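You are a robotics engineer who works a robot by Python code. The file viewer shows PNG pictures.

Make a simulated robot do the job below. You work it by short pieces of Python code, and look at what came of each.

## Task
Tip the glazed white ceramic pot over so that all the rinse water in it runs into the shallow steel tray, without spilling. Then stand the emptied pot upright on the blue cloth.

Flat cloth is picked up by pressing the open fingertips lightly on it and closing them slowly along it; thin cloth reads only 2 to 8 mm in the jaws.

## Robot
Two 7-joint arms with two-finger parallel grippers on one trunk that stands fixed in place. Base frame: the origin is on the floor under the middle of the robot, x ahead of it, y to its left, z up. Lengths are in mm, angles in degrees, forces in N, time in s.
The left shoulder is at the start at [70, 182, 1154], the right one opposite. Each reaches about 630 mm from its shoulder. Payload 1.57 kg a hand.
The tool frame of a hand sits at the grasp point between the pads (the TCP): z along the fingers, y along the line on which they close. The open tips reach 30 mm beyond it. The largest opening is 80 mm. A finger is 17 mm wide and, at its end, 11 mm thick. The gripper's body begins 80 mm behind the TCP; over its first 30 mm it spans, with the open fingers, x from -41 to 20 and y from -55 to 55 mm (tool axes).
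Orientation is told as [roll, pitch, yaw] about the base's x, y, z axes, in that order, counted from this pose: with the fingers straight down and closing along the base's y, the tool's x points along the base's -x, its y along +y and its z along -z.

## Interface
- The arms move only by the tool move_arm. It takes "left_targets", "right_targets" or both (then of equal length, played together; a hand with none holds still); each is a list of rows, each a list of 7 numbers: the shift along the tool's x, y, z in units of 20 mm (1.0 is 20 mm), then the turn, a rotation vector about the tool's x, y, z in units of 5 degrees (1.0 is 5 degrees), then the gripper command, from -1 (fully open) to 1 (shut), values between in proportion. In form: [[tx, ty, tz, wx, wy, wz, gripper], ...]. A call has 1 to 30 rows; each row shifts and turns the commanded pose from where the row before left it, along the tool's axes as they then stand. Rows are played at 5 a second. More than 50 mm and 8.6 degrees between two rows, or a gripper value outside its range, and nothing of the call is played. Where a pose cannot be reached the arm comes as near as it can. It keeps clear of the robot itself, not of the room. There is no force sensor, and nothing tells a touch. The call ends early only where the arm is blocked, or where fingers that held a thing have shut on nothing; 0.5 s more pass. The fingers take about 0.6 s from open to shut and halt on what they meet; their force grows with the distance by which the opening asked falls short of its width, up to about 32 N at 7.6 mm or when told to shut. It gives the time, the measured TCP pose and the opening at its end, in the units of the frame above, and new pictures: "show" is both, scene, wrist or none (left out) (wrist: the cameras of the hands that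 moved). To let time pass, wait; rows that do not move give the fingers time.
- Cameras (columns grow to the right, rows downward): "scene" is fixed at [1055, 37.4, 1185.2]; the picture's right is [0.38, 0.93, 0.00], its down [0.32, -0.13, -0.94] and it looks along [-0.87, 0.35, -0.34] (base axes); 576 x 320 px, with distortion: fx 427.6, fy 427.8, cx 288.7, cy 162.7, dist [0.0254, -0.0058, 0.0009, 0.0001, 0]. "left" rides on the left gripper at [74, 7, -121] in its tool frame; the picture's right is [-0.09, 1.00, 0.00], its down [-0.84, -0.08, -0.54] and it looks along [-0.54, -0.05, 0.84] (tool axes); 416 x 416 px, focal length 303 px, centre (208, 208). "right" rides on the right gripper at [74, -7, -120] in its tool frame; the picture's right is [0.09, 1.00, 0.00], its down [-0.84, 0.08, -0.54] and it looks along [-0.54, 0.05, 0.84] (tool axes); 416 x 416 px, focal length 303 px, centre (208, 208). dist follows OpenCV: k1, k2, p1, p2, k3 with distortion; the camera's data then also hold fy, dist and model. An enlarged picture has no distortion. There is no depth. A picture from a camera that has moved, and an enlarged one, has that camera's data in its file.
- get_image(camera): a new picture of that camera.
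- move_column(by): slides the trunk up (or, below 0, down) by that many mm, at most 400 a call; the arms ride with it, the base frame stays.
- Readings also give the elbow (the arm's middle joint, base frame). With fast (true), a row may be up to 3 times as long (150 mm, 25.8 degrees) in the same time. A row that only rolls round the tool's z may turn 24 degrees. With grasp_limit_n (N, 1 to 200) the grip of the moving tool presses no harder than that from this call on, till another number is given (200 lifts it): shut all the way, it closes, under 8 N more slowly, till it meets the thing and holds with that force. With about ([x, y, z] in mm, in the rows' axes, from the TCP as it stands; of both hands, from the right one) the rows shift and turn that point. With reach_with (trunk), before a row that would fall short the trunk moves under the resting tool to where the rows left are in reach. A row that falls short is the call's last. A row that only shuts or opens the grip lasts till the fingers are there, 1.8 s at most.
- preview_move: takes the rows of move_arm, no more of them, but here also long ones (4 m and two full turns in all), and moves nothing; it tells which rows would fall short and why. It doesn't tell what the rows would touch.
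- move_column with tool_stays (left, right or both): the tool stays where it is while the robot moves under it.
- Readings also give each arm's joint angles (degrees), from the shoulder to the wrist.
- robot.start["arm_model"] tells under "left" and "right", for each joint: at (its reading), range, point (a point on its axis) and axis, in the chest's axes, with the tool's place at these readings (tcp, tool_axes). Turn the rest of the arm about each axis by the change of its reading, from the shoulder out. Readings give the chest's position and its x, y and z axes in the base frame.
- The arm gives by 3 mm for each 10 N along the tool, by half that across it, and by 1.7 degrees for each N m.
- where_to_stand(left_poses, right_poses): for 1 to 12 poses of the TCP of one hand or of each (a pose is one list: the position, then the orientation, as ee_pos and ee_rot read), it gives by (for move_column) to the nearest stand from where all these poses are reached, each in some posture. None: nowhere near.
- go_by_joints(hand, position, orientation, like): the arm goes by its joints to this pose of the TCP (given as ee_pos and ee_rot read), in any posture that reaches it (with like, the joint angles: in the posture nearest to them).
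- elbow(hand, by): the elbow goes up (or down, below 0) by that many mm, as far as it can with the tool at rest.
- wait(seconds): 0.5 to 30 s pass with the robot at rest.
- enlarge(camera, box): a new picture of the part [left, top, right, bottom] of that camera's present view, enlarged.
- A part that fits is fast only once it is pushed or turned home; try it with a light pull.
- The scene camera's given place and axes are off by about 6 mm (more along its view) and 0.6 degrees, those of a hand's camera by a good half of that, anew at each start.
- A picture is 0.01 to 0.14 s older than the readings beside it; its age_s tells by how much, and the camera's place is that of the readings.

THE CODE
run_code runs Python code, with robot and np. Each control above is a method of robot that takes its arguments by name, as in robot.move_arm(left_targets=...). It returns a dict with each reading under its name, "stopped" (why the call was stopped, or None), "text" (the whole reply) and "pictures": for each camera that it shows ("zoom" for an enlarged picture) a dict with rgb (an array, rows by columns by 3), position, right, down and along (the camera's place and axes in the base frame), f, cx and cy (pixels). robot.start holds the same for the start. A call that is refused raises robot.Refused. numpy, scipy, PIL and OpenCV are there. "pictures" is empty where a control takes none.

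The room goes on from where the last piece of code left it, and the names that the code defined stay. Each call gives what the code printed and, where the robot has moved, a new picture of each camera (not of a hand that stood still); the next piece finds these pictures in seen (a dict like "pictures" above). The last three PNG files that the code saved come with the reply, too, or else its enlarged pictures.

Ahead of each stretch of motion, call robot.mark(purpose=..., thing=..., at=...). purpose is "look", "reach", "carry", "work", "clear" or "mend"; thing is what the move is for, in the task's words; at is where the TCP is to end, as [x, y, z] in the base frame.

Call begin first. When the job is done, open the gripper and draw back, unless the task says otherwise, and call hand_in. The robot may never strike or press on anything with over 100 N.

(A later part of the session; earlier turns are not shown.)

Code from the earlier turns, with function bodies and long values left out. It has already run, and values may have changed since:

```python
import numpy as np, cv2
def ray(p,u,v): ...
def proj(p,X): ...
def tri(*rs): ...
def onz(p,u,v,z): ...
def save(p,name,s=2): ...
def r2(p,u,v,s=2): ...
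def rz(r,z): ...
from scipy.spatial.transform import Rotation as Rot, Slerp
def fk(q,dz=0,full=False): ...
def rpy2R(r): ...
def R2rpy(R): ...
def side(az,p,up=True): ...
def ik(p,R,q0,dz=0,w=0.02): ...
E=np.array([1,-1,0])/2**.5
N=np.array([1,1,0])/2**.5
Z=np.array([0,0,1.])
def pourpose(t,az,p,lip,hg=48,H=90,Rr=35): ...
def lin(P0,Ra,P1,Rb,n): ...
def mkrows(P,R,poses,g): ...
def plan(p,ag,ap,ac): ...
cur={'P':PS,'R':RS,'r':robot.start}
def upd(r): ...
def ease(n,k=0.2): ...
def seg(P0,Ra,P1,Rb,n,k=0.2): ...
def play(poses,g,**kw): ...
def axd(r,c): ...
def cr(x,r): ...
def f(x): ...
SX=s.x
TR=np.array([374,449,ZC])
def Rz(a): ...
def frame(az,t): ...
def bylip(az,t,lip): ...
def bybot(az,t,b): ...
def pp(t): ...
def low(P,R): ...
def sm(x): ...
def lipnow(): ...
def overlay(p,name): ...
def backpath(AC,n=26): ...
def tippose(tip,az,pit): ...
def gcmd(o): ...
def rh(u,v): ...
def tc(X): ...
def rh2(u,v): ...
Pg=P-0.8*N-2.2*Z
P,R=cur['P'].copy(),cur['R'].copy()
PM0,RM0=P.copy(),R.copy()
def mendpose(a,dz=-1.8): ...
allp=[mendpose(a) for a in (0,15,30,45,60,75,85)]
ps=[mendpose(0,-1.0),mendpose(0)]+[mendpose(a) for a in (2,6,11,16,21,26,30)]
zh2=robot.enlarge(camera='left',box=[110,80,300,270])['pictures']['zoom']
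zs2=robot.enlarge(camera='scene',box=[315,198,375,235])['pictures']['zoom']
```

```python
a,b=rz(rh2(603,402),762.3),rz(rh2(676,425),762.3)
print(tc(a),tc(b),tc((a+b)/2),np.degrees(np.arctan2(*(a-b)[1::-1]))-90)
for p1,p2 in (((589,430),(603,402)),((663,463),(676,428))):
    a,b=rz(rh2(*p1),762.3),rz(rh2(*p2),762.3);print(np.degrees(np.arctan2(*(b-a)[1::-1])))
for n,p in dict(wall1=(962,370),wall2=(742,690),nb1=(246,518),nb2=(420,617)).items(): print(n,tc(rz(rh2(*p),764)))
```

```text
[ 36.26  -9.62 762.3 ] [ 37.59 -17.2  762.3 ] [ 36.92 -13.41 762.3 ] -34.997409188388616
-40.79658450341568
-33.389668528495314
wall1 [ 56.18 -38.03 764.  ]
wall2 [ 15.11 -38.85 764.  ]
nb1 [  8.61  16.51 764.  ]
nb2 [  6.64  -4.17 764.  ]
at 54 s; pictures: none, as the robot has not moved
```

```python
P,R=cur['P'].copy(),cur['R'].copy()
def tp(e,n,z): return np.array([TR[0],TR[1],0])+e*E+n*N+z*Z
Z0=P[2]-0.7
Pn=tp(21.5,-13.6,Z0);Rn=Rz(-25)@R
sl=Slerp([0,1],Rot.from_matrix([R,Rn]))
ps=[(P+3*Z,R)]+[(P+(Pn-P)*s_+h*Z,sl(s_).as_matrix()) for s_,h in ((0.1,6),(0.35,7),(0.65,7),(0.9,7),(1,6),(1,4),(1,2),(1,0.7),(1,0))]
r=play(ps,[1]+[gcmd(13)]*(len(ps)-1),grasp_limit_n=200);print(tc(cur['P']))
zh2=robot.enlarge(camera='left',box=[145,90,275,220])['pictures']['zoom'];save(zh2,'a.png',2.5)
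zs2=robot.enlarge(camera='scene',box=[317,198,379,235])['pictures']['zoom'];save(zs2,'b.png')
```

```text
{'t': 56.2, 'stopped': None, 'left_ee_pos': [378.6, 424.0, 794.2], 'left_ee_rot': [-0.3, 0.0, 143.7], 'left_opening': 12.8, 'left_joint angles': [71.9, 11.9, 70.7, 58.1, 117.8, 98.5, -100.9], 'left_elbow': [270.6, 246.4, 984.1], 'chest position': [2.3, 2.4, 1043.0]}
[ 20.93 -14.42 794.2 ]
at 56 s; pictures: scene, left, a.png, b.png
```

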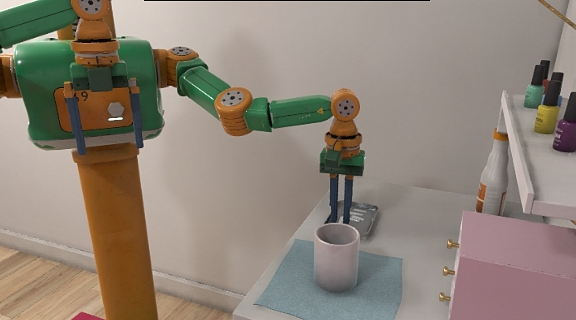

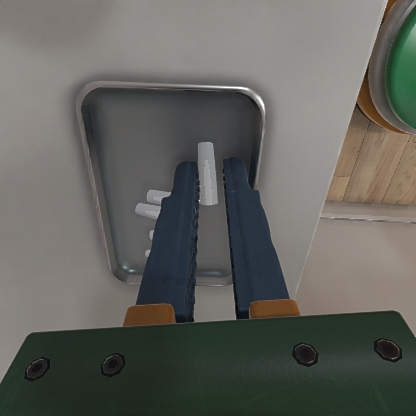

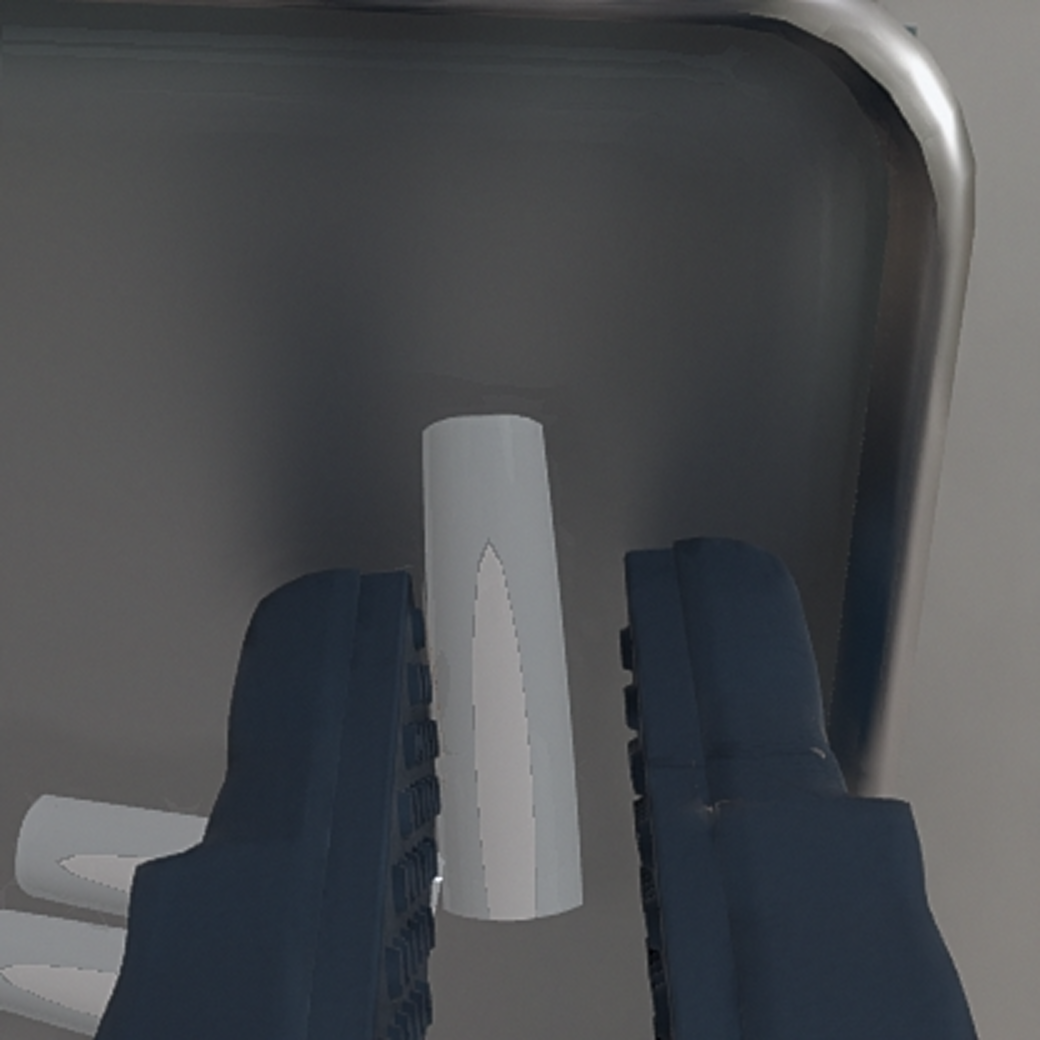

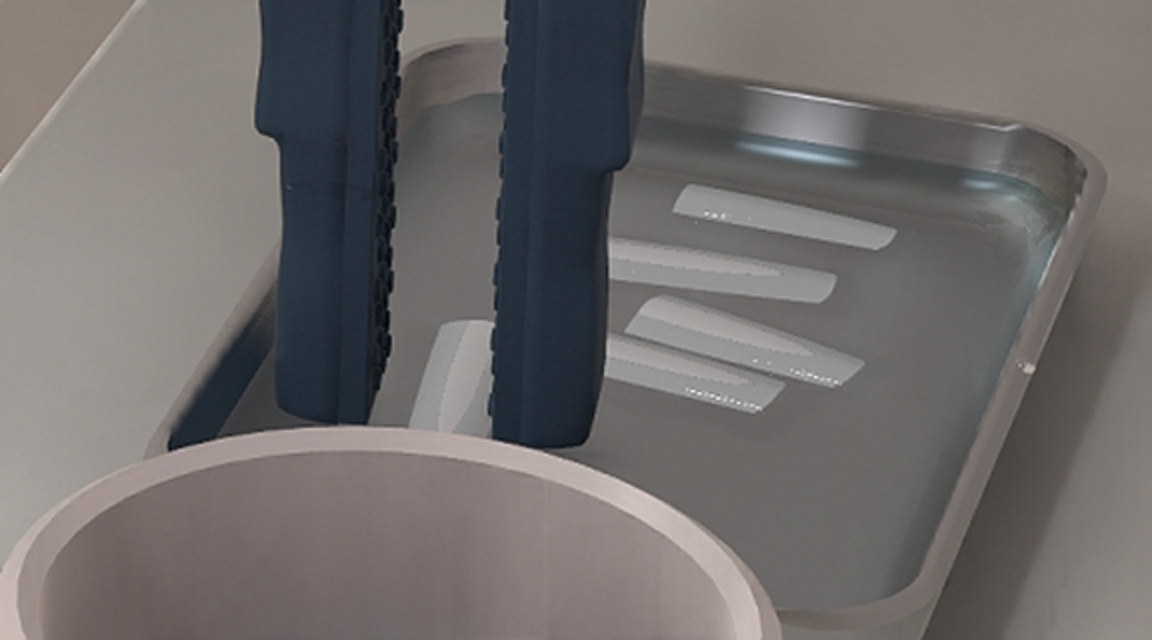

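```python
from scipy.interpolate import PchipInterpolator
P,R=cur['P'].copy(),cur['R'].copy();RC0=R.copy();ZM=P[2]+0.4
path=PchipInterpolator([8.7,20,35,50,65,80,105],[[20.9,-14.4],[21,-12],[23,-8.5],[25.5,-5.5],[27.5,-3.5],[28.5,-3],[29,-3]])
def cage(ph,z=None):
    e,n=path(ph);return tp(e,n,ZM if z is None else z),Rz(ph-8.7)@RC0
robot.mark(purpose='mend',thing='nail tip turned by the water in the shallow steel tray',at=[float(x) for x in cage(100)[0]])
r=play([cage(a) for a in (11,15,20,26,32,38,44,49,52)],gcmd(13));print(tc(cur['P']))
zh2=robot.enlarge(camera='left',box=[110,80,300,270])['pictures']['zoom'];save(zh2,'a.png',2.5)
zs2=robot.enlarge(camera='scene',box=[317,198,379,235])['pictures']['zoom'];save(zs2,'b.png')
```

```text
{'t': 58.6, 'stopped': None, 'left_ee_pos': [389.2, 427.8, 794.5], 'left_ee_rot': [-0.2, 0.0, -173.1], 'left_opening': 12.8, 'left_joint angles': [75.9, 14.7, 74.6, 49.1, 112.7, 94.6, -54.0], 'left_elbow': [269.8, 256.8, 997.8], 'chest position': [1.7, 2.0, 1043.0]}
[ 25.74  -4.24 794.5 ]
at 59 s; pictures: scene, left, a.png, b.png
```

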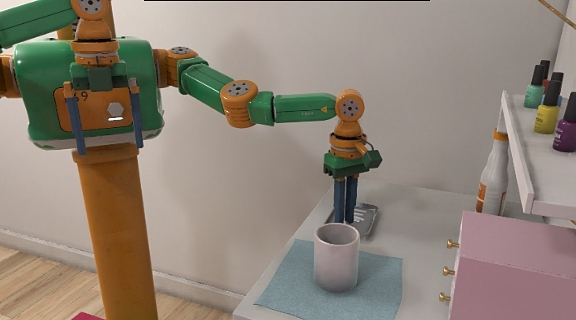

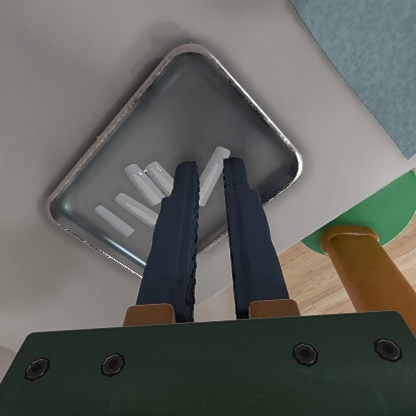

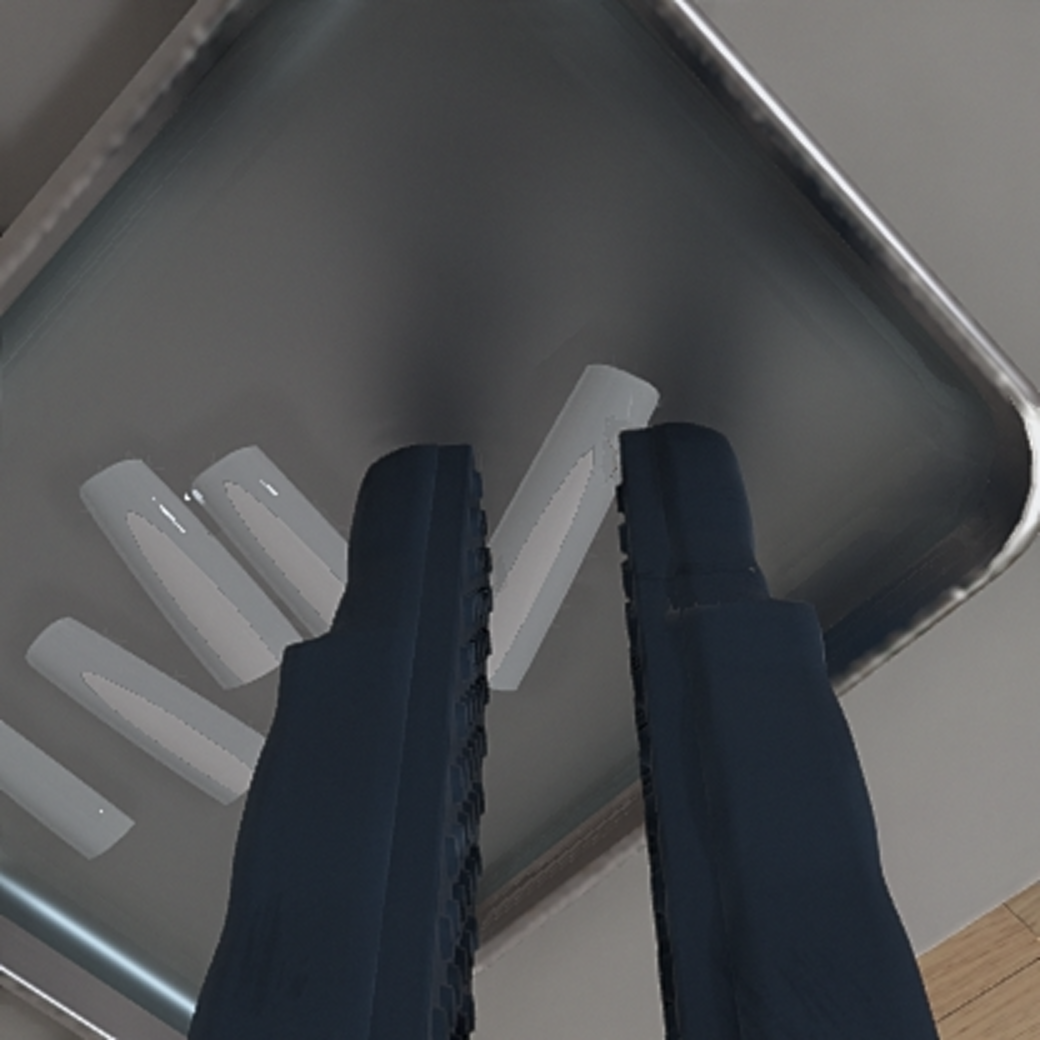

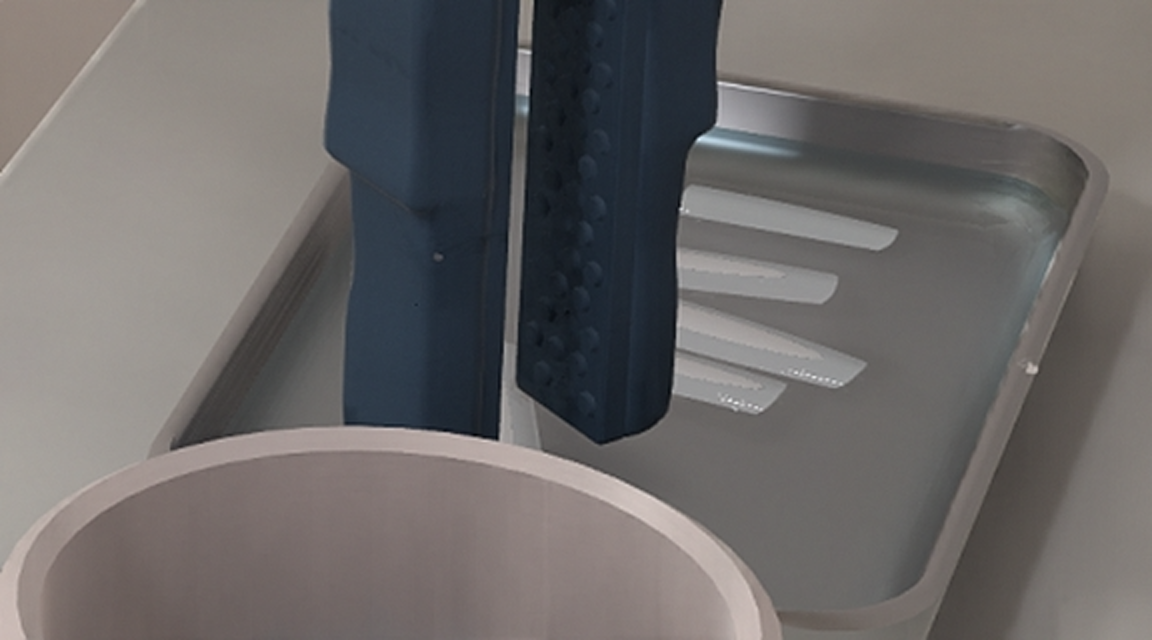

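```python
def azim(p1,p2,z=762.5):
    a,b=rz(rh2(*p1),z),rz(rh2(*p2),z);return round(np.degrees(np.arctan2(*(b-a)[1::-1])),1),tc(a),tc(b)
print(azim((480,680),(625,378)))
path=PchipInterpolator([52,65,80,100,120],[[25.7,-4.3],[27,-3],[28,-2],[29,-1.5],[29.5,-1.5]])
ps=[cage(a,cur['P'][2]-0.25) for a in (54,58,64,70,76,82,88,94,100,106,111,114)]
pv=robot.preview_move(left_targets=mkrows(cur['P'],cur['R'],ps,gcmd(13)))['text'];print(pv)
if pv.startswith('every'):
    r=play(ps,gcmd(13));print(tc(cur['P']))
    zh2=robot.enlarge(camera='left',box=[90,70,300,280])['pictures']['zoom'];save(zh2,'a.png',2.5)
    zs2=robot.enlarge(camera='scene',box=[317,198,379,235])['pictures']['zoom'];save(zs2,'b.png')
```

```text
(np.float64(-21.4), array([  5.53, -17.42, 762.5 ]), array([ 40.33,  -2.22, 762.5 ]))
every row is in reach
{'t': 61.4, 'stopped': None, 'left_ee_pos': [393.6, 426.0, 795.8], 'left_ee_rot': [-0.3, 0.0, -110.8], 'left_opening': 12.9, 'left_joint angles': [78.8, 15.6, 79.3, 45.2, 107.1, 91.9, 9.7], 'left_elbow': [271.6, 259.8, 1005.9], 'chest position': [3.0, 1.9, 1043.8]}
[ 30.12  -2.4  795.8 ]
at 61 s; pictures: scene, left, a.png, b.png
```

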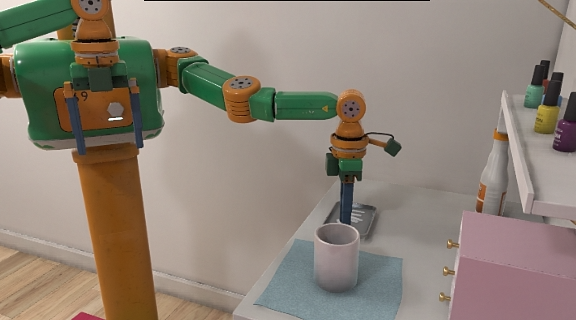

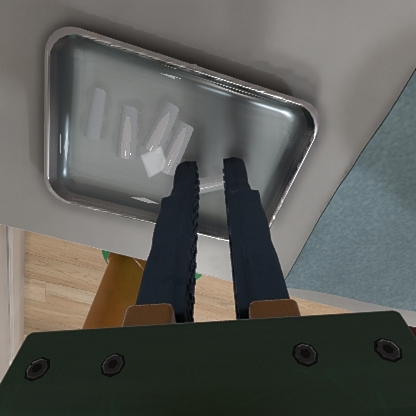

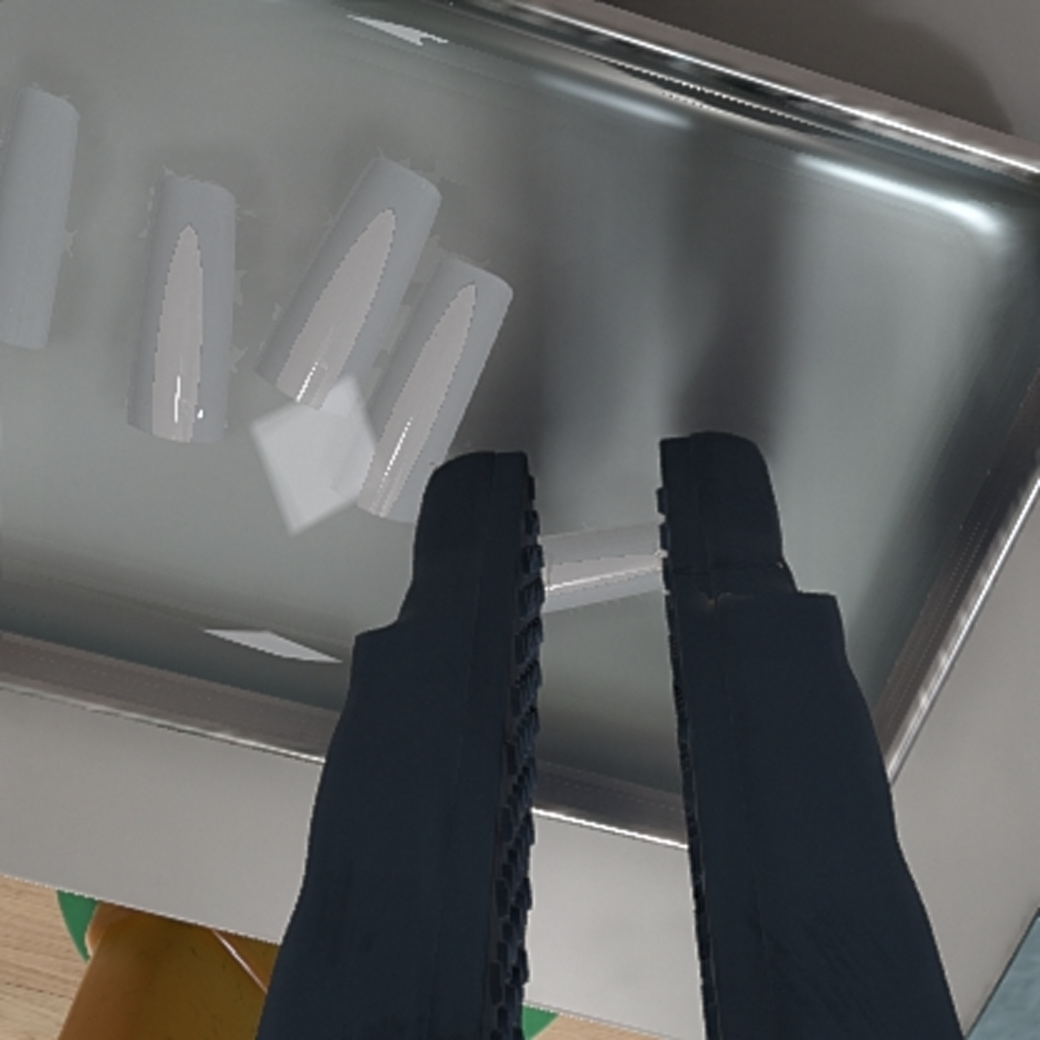

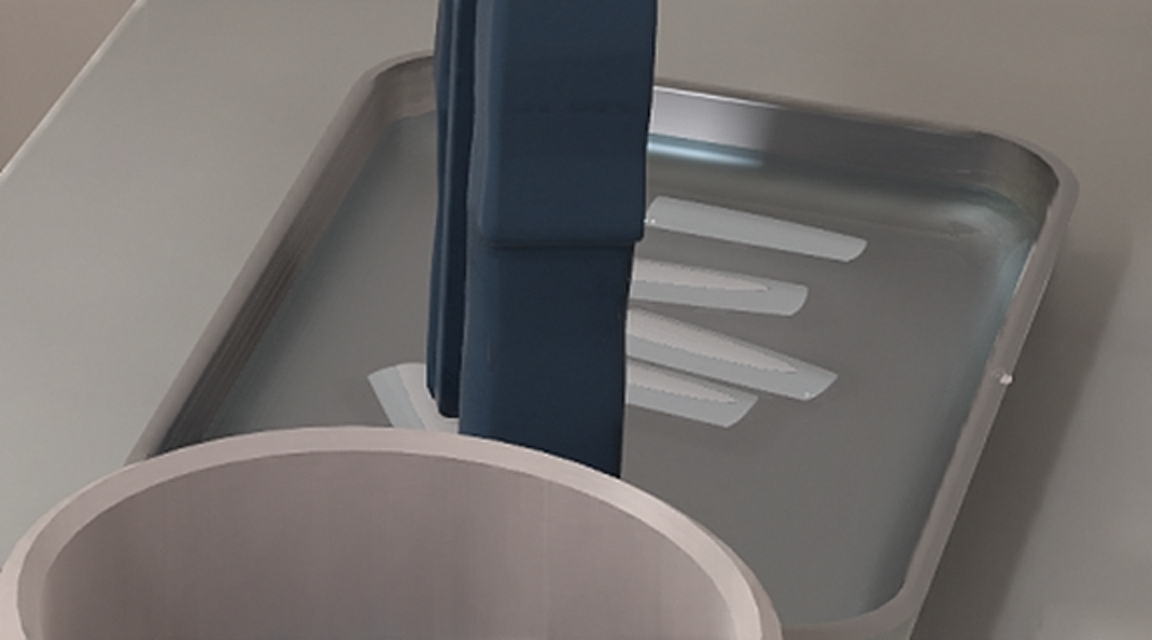

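```python
P,R=cur['P'].copy(),cur['R'].copy()
def hp(u,v,z=762.5): return tc(rz(rh2(u,v),z)-1.6*cur['R'][:,1])[:2]
def sp(u,v,z=762.5): return tc(rz(cr(SX,r2(zs2,u,v)),z))[:2]
print('edges',hp(545,537),hp(660,522),hp(545,613),hp(665,590),azim((545,575),(662,556))[0])
print('wide end scene',sp(368,376),sp(425,368))
print('4th',hp(358,505),hp(415,522),hp(513,291),hp(447,256),'scene narrow',sp(729,427))
print('water line',hp(0,632),hp(338,710),hp(675,785),hp(868,700),hp(1030,378))
for y in (-17.4,-6.4,6.4,17.4): print(y,[tc(P+R@[x,y,30])[:2] for x in (-8.5,8.5)])
print('4th corner',tri(rh2(513,291),cr(SX,r2(zs2,729,427))),'4th crest',tri(rh2(474,285),cr(SX,r2(zs2,736,401))))
o,d=cr(SX,r2(zs2,441,416));X=P+R@[-8.5,-6.4+1.6-0.7,30];t=((X-o)@E)/(d@E);print('finger corner by scene',tc(o+t*d),tc(X))
```

```text
edges [ 24.86 -11.03] [36.66 -4.93] [ 27.99 -20.61] [ 40.31 -13.05] -15.5
wide end scene [ 13.78 -24.59] [  9.34 -18.96]
4th [  3.56 -14.1 ] [ 10.24 -14.06] [12.78 15.2 ] [ 5.25 16.49] scene narrow [ 9.72 17.76]
water line [-32.81 -44.43] [  8.12 -42.12] [ 51.51 -39.26] [ 69.26 -19.36] [68.24 24.23]
-17.4 [array([ 17.59, -17.35]), array([10.62, -1.85])]
-6.4 [array([ 27.63, -12.85]), array([20.66,  2.66])]
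6.4 [array([39.3, -7.6]), array([32.33,  7.91])]
17.4 [array([49.33, -3.09]), array([42.37, 12.42])]
4th corner (array([396.5 , 451.66, 765.19]), [np.float64(1.00324778283935), np.float64(1.0032477828393496)]) 4th crest (array([393.49, 454.29, 766.51]), [np.float64(0.99886852877908), np.float64(0.9988685287790405)])
finger corner by scene [ 28.45 -11.52 767.31] [ 28.45 -12.48 765.83]
at 61 s; pictures: none, as the robot has not moved
```

```python
zprev=zh2;Pprev=cur['P'].copy()
P,R=cur['P'].copy(),cur['R'].copy();RH0=R.copy()
PIV=np.array([16,-21.6])
def push(ph,off,z):
    a=np.radians(ph);c=PIV+24.5*np.array([np.cos(a),np.sin(a)])+off*np.array([np.sin(a),-np.cos(a)])
    return tp(c[0],c[1],z),Rz(ph+90-114.2)@RH0
Pn,Rn=push(29.5,15,P[2]-1.4)
sl=Slerp([0,1],Rot.from_matrix([R,Rn]))
ps=[(P+4*Z,R)]+[(P+(Pn-P)*s_+h*Z,sl(s_).as_matrix()) for s_,h in ((0.05,7),(0.3,8),(0.6,8),(0.9,8),(1,6.5),(1,4),(1,2),(1,0.7),(1,0))]
robot.mark(purpose='mend',thing='nail tip turned by the water in the shallow steel tray',at=[float(x) for x in push(85,12.5,Pn[2])[0]])
r=play(ps,[gcmd(13)]+[1]*(len(ps)-1));print(tc(cur['P']),tc(Pn))
zh2=robot.enlarge(camera='left',box=[60,40,280,260])['pictures']['zoom'];save(zh2,'a.png',2.5)
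zs2=robot.enlarge(camera='scene',box=[317,198,379,235])['pictures']['zoom'];save(zs2,'b.png')
```

```text
{'t': 64.1, 'stopped': None, 'left_ee_pos': [389.5, 401.7, 795.0], 'left_ee_rot': [-0.2, 0.2, -105.7], 'left_opening': 0.1, 'left_joint angles': [77.3, 6.1, 79.8, 59.9, 106.6, 93.3, 9.9], 'left_elbow': [279.1, 225.3, 1000.3], 'chest position': [3.4, 1.0, 1042.7]}
[ 44.41 -22.49 795.  ] [ 44.71 -22.59 794.4 ]
at 64 s; pictures: scene, left, a.png, b.png
```

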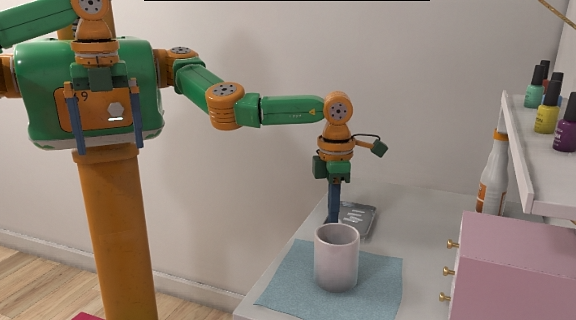

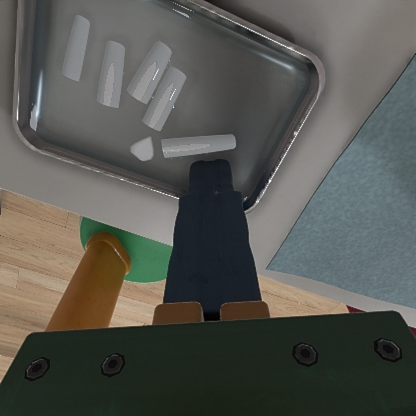

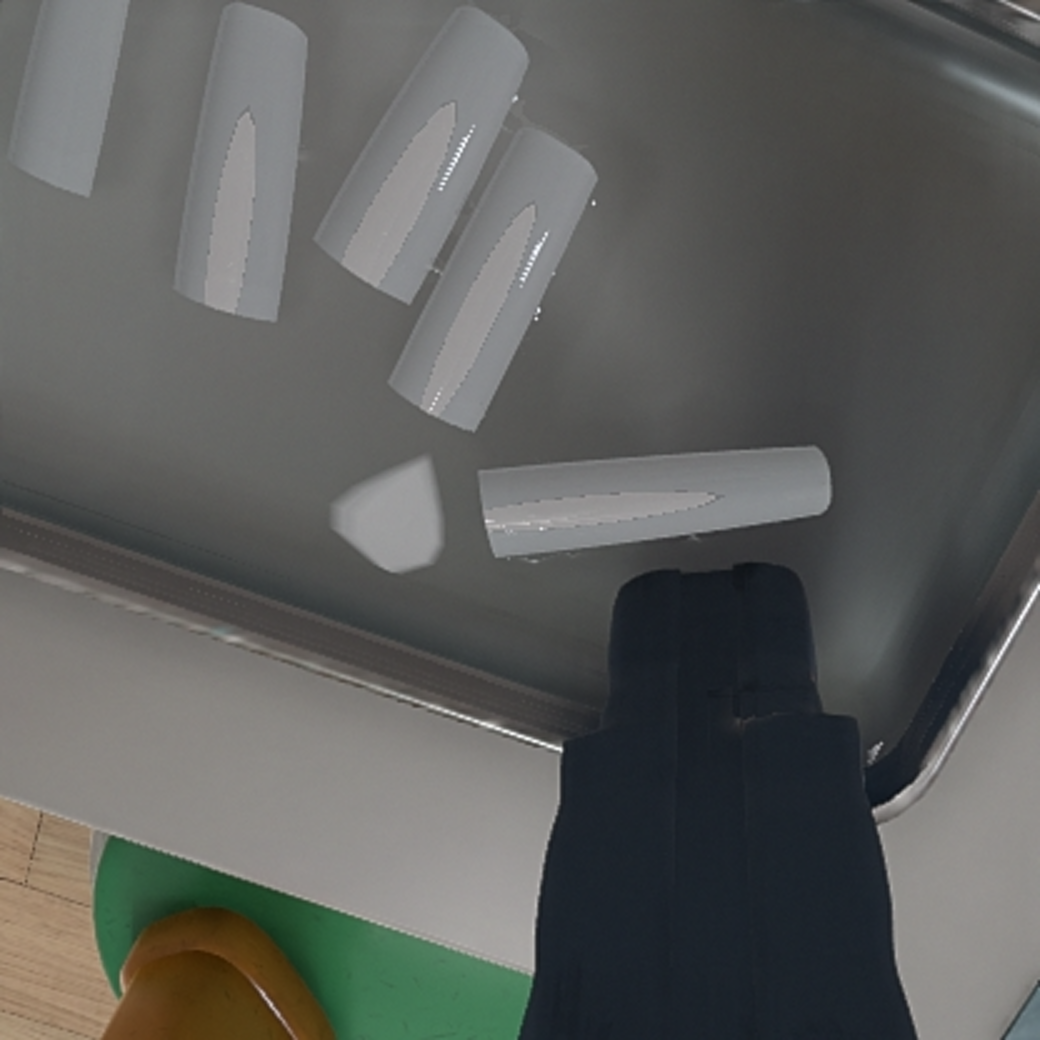

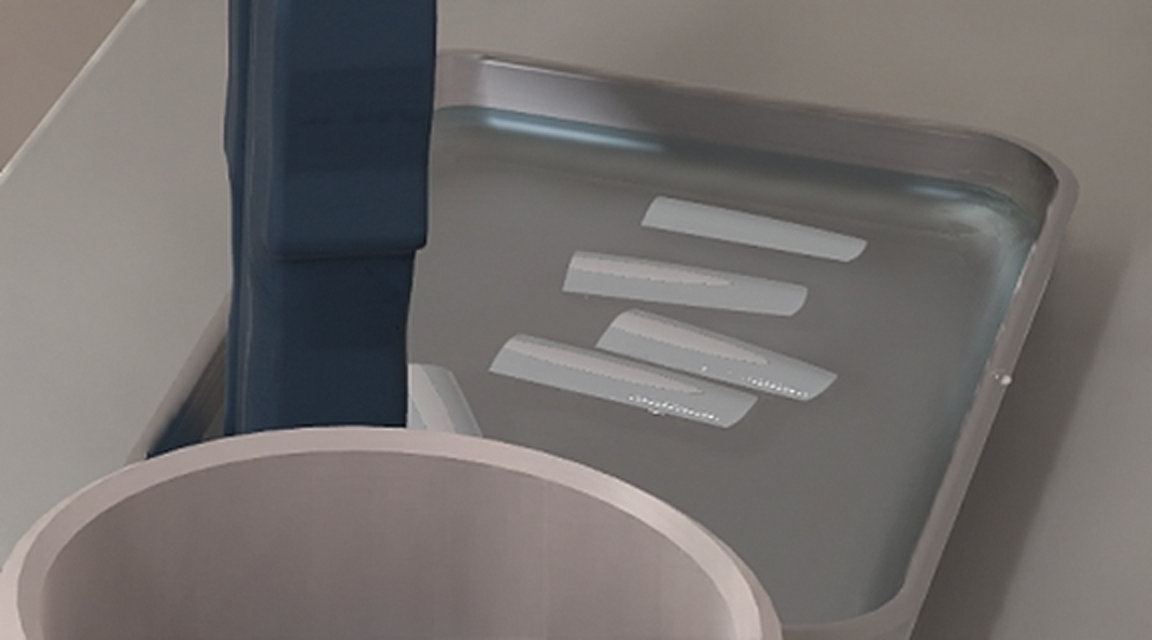

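```python
pr=[((47,345),(91,197)),((128,421),(175,288)),((227,437),(276,321)),((258,369),(315,238)),((358,505),(389,381)),((513,291),(597,174)),((441,197),(528,58)),((380,157),(467,4))]
A=np.array([rz(r2(zprev,*a,s=2.5),762.5)[:2] for a,b in pr]);B=np.array([rz(rh2(*b),762.5)[:2] for a,b in pr])
M,_=cv2.estimateAffinePartial2D(B-B.mean(0),A-A.mean(0));s_=np.hypot(M[0,0],M[0,1]);print(s_,(A-B).round(1).tolist())
print('cam heights',zprev['position'][2]-762.5,(zh2['position'][2]-762.5)*s_)
print(hp(479,470),hp(496,557),hp(818,446),hp(828,510),azim((488,513),(826,478))[0],'4th corner',hp(474,431),hp(597,174))
```

```text
0.9937806496030115 [[-1.1, 0.0], [-1.4, -0.4], [-0.7, -0.1], [-1.1, -0.7], [0.0, -3.8], [-1.4, -0.5], [-1.4, -0.5], [-1.5, -0.5]]
cam heights 153.79999999999995 150.45839034989592
[ 12.83 -16.94] [ 17.99 -25.87] [45.59  0.66] [49.89 -5.45] -14.7 4th corner [ 10.9  -13.01] [13.46 16.43]
at 64 s; pictures: none, as the robot has not moved
```

```python
z=cur['P'][2]
ps=[push(29.5,13.5,z),push(31,12,z)]+[push(a,11.5,z) for a in (35,40,45,50,54,57)]
r=play(ps,1);print(tc(cur['P']),tc(ps[-1][0]))
zh2=robot.enlarge(camera='left',box=[80,40,300,260])['pictures']['zoom'];save(zh2,'a.png',2.5)
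zs2=robot.enlarge(camera='scene',box=[317,198,379,235])['pictures']['zoom'];save(zs2,'b.png')
```

```text
{'t': 66.0, 'stopped': None, 'left_ee_pos': [397.5, 415.9, 794.0], 'left_ee_rot': [-0.5, 0.0, -77.9], 'left_opening': 0.1, 'left_joint angles': [79.4, 12.7, 81.7, 47.9, 104.5, 91.0, 42.3], 'left_elbow': [274.3, 251.7, 1007.5], 'chest position': [3.1, 0.5, 1042.7]}
[ 40.02  -6.79 794.  ] [ 38.99  -7.32 795.  ]
at 66 s; pictures: scene, left, a.png, b.png
```

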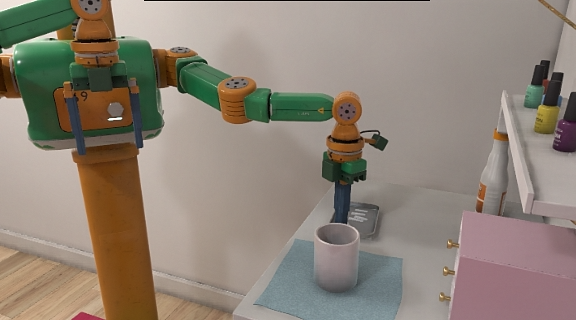

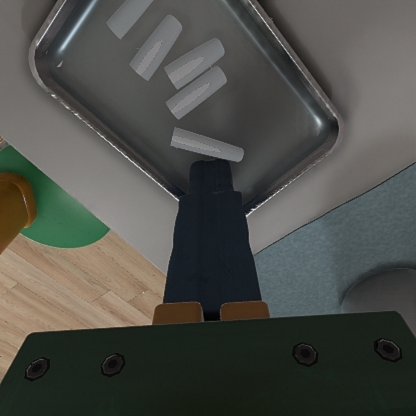

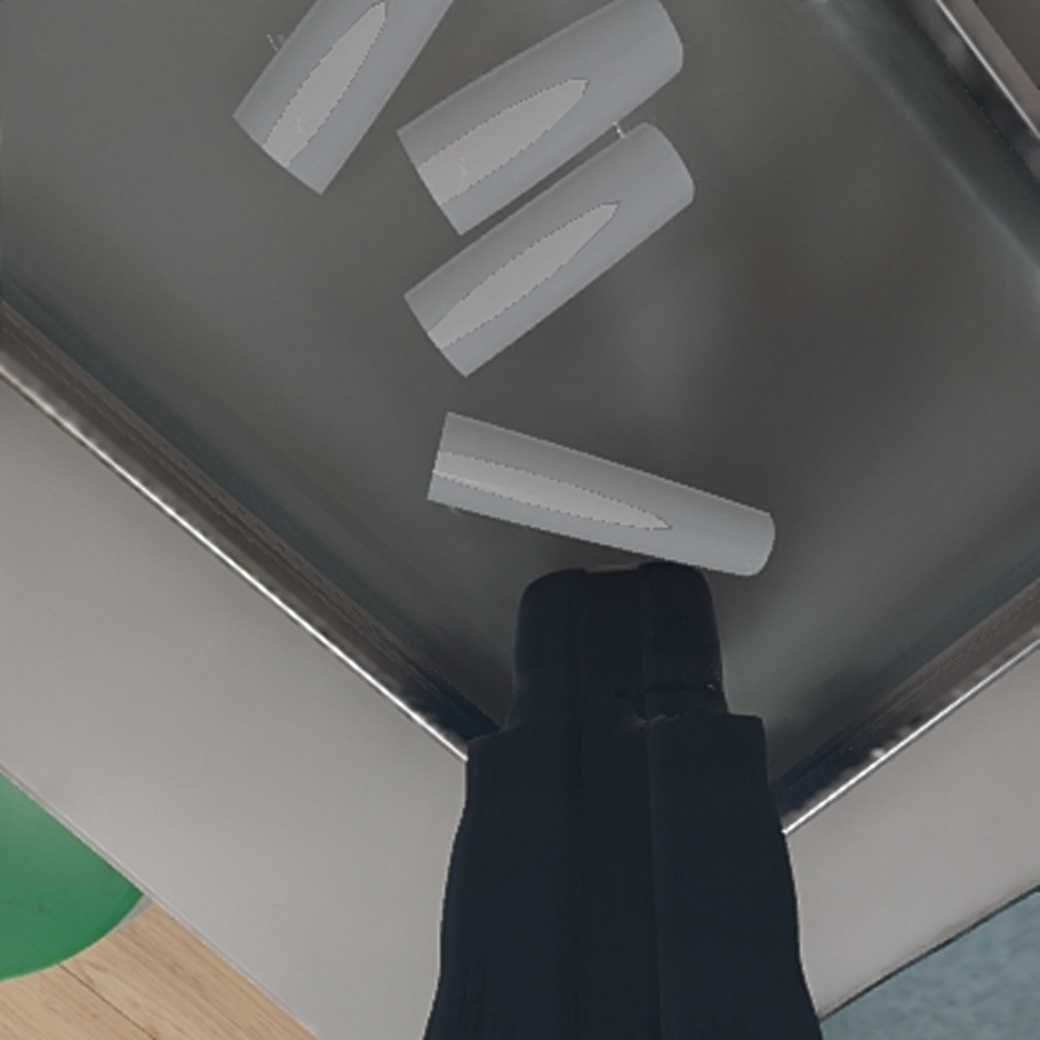

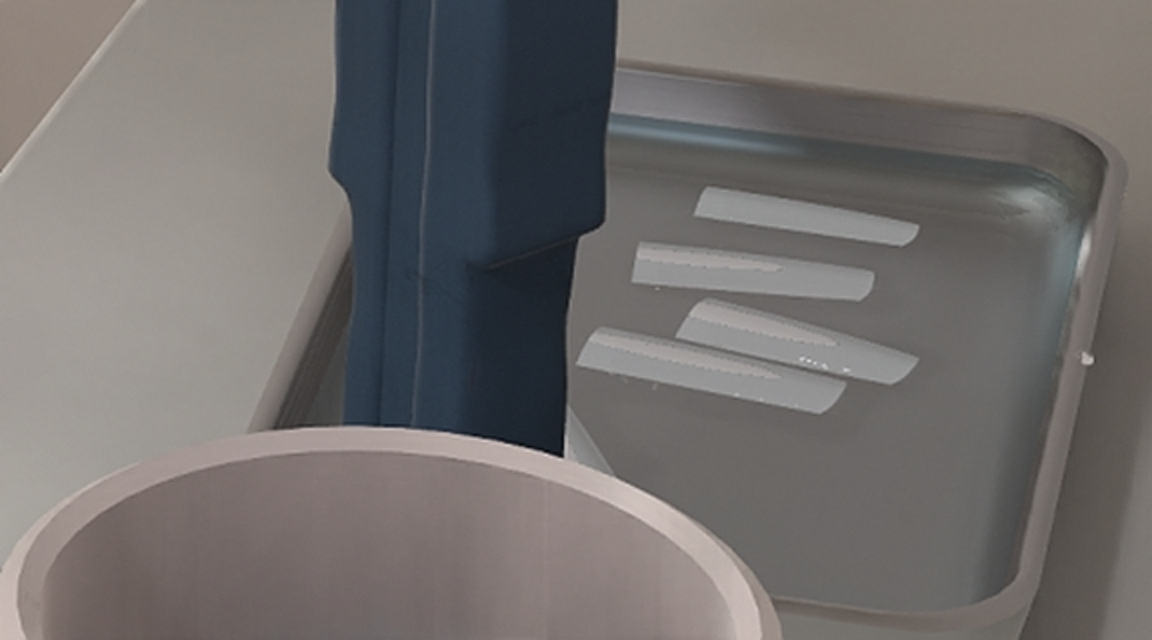

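```python
print('tip',hp(448,412),hp(428,498),hp(771,516),hp(755,575),azim((438,455),(765,545))[0],'4th',hp(466,376),hp(693,197),azim((435,336),(672,160))[0],'3rd',azim((430,183),(668,33))[0],'2nd',azim((285,150),(384,3),764.5)[0])
def shift(a,b,box):
    x0,y0,x1,y1=[v//2 for v in box]
    A=cv2.cvtColor(np.asarray(a['rgb']),cv2.COLOR_RGB2GRAY).astype(np.float32);B=cv2.cvtColor(np.asarray(b['rgb']),cv2.COLOR_RGB2GRAY).astype(np.float32)
    W=np.array([[1,0,x0],[0,1,y0]],np.float32)
    cc,W=cv2.findTransformECC(A[y0:y1,x0:x1],B,W,cv2.MOTION_TRANSLATION,(3,100,1e-6),None,3)
    return (W[:,2]-[x0,y0])*np.linalg.norm(cur['P']-a['position'])/a['f'],cc
zA=robot.enlarge(camera='scene',box=[312,155,374,192])['pictures']['zoom']
r=play([(cur['P']+0.8*Z,cur['R'])],1);print(tc(cur['P']))
zB=robot.enlarge(camera='scene',box=[312,155,374,192])['pictures']['zoom'];save(zB,'c.png')
zs3=robot.enlarge(camera='scene',box=[317,198,379,235])['pictures']['zoom'];save(zs3,'b.png')
print(shift(zA,zB,(330,200,750,560)),shift(zs2,zs3,(320,140,620,330)),shift(zs2,zs3,(640,170,940,430)))
```

```text
tip [ 6.82 -7.79] [ 12.71 -16.01] [37.94 12.78] [42.69  7.27] -9.2 4th [ 5.1  -3.71] [ 5.65 25.76] 41.7 3rd 36.3 2nd 56.3
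{'t': 66.3, 'stopped': None, 'left_ee_pos': [397.1, 415.8, 793.4], 'left_ee_rot': [-0.5, 0.0, -78.0], 'left_opening': 0.1, 'left_joint angles': [79.5, 12.4, 81.6, 48.3, 104.4, 91.1, 42.2], 'left_elbow': [275.4, 252.2, 1007.9], 'chest position': [3.4, 1.2, 1042.6]}
[ 39.81  -7.14 793.4 ]
(array([0.19, 0.11]), 0.9980003024685186) (array([0.16, 0.13]), 0.998469690997144) (array([ 0.19, -0.11]), 0.994744320294814)
at 66 s; pictures: scene, c.png, b.png
```

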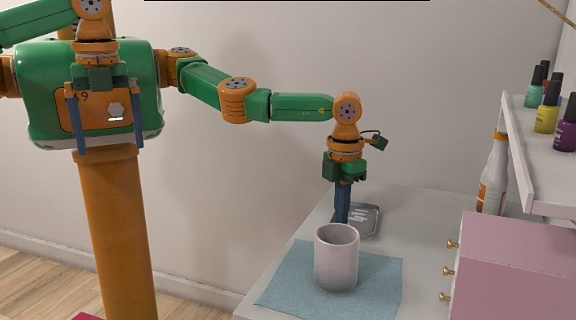

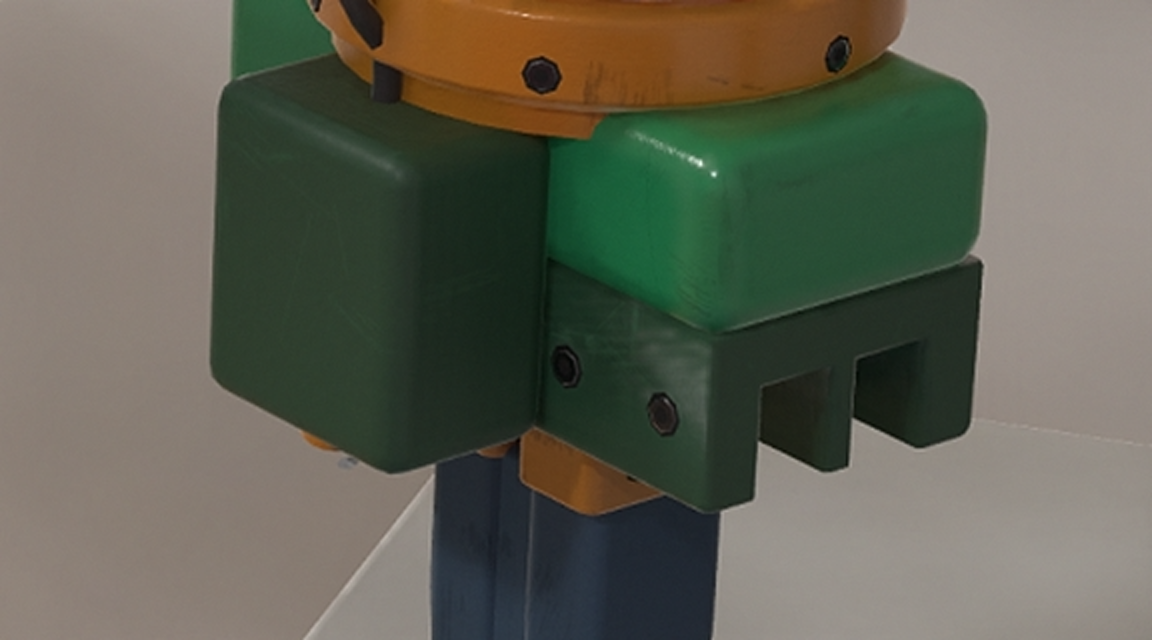

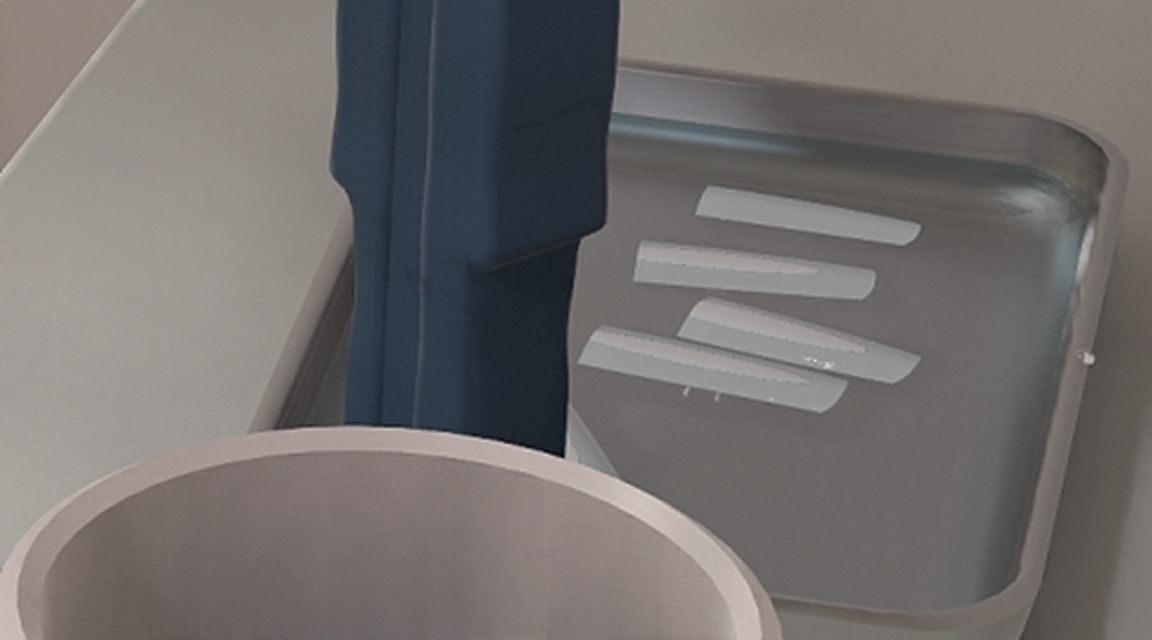

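```python
def nudge(dz):
    zA=robot.enlarge(camera='scene',box=[312,155,374,192])['pictures']['zoom']
    z1_=robot.enlarge(camera='scene',box=[317,198,379,235])['pictures']['zoom']
    play([(cur['P']+dz*Z,cur['R'])]*2,1);print(tc(cur['P']))
    zB=robot.enlarge(camera='scene',box=[312,155,374,192])['pictures']['zoom']
    z2_=robot.enlarge(camera='scene',box=[317,198,379,235])['pictures']['zoom'];save(z2_,'b.png')
    print(shift(zA,zB,(330,200,750,560)),shift(z1_,z2_,(320,140,620,330)),shift(z1_,z2_,(640,170,940,430)))
nudge(0.8)
```

```text
{'t': 66.8, 'stopped': None, 'left_ee_pos': [397.0, 415.4, 796.4], 'left_ee_rot': [-0.5, 0.2, -78.1], 'left_opening': 0.1, 'left_joint angles': [79.6, 12.2, 81.5, 48.7, 104.3, 91.3, 41.9], 'left_elbow': [275.7, 250.3, 1008.6], 'chest position': [3.4, 1.1, 1042.7]}
[ 40.02  -7.5  796.4 ]
(array([-0.47, -1.44]), 0.9926999015204812) (array([-0.36, -1.14]), 0.985327699373745) (array([-0.01,  0.03]), 0.9985755344697819)
at 67 s; pictures: scene, b.png
```

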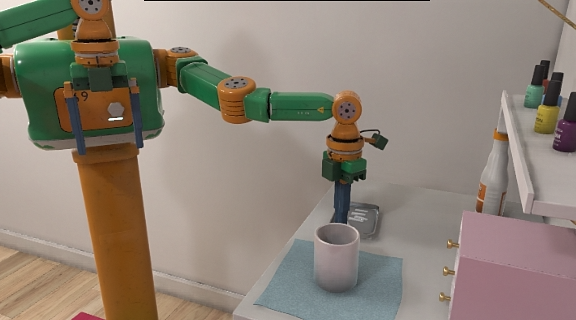

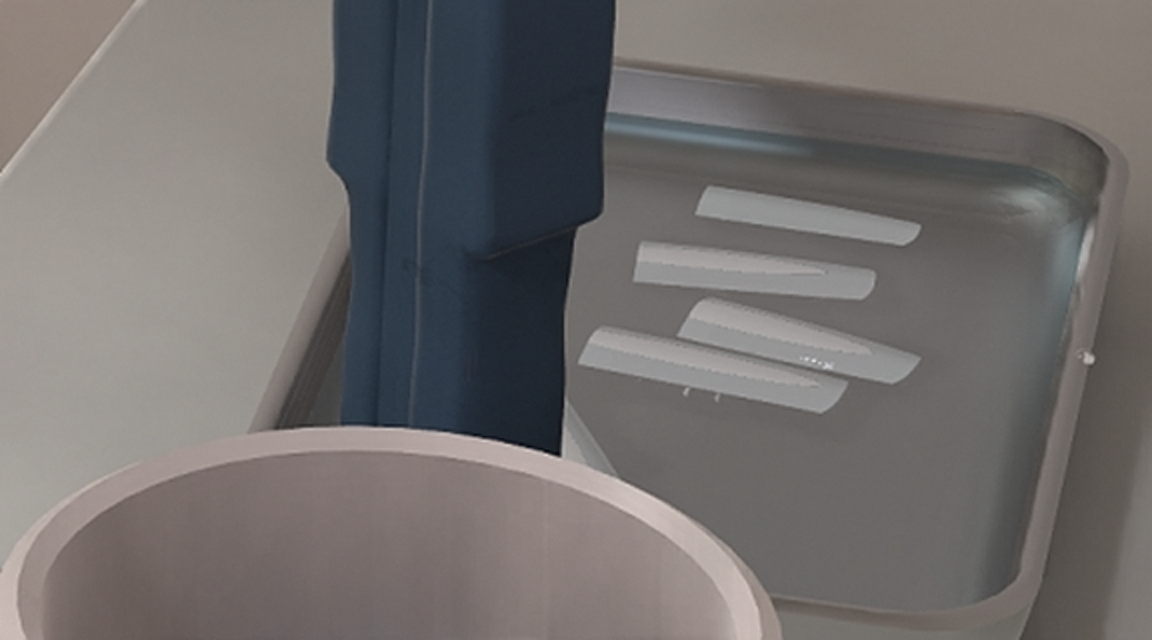

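```python
P,R=cur['P'].copy(),cur['R'].copy()
Pn=tp(33.3,2.0,P[2]-0.7)
ps=[(P-0.7*Z,R)]+[(np.r_[(P+(Pn-P)*s_)[:2],Pn[2]],R) for s_ in (0.1,0.3,0.5,0.7,0.88,1,1)]
r=play(ps,1);print(tc(cur['P']))
zh2=robot.enlarge(camera='left',box=[80,40,300,260])['pictures']['zoom'];save(zh2,'a.png',2.5)
zs2=robot.enlarge(camera='scene',box=[319,198,383,235])['pictures']['zoom'];save(zs2,'b.png')
```

```text
{'t': 68.9, 'stopped': None, 'left_ee_pos': [398.6, 426.2, 794.6], 'left_ee_rot': [-0.4, 0.2, -78.1], 'left_opening': 0.1, 'left_joint angles': [80.2, 17.5, 81.6, 39.8, 104.3, 90.1, 45.3], 'left_elbow': [270.7, 268.7, 1012.1], 'chest position': [3.1, 0.8, 1042.7]}
[ 33.52   1.27 794.6 ]
at 69 s; pictures: scene, left, a.png, b.png
```

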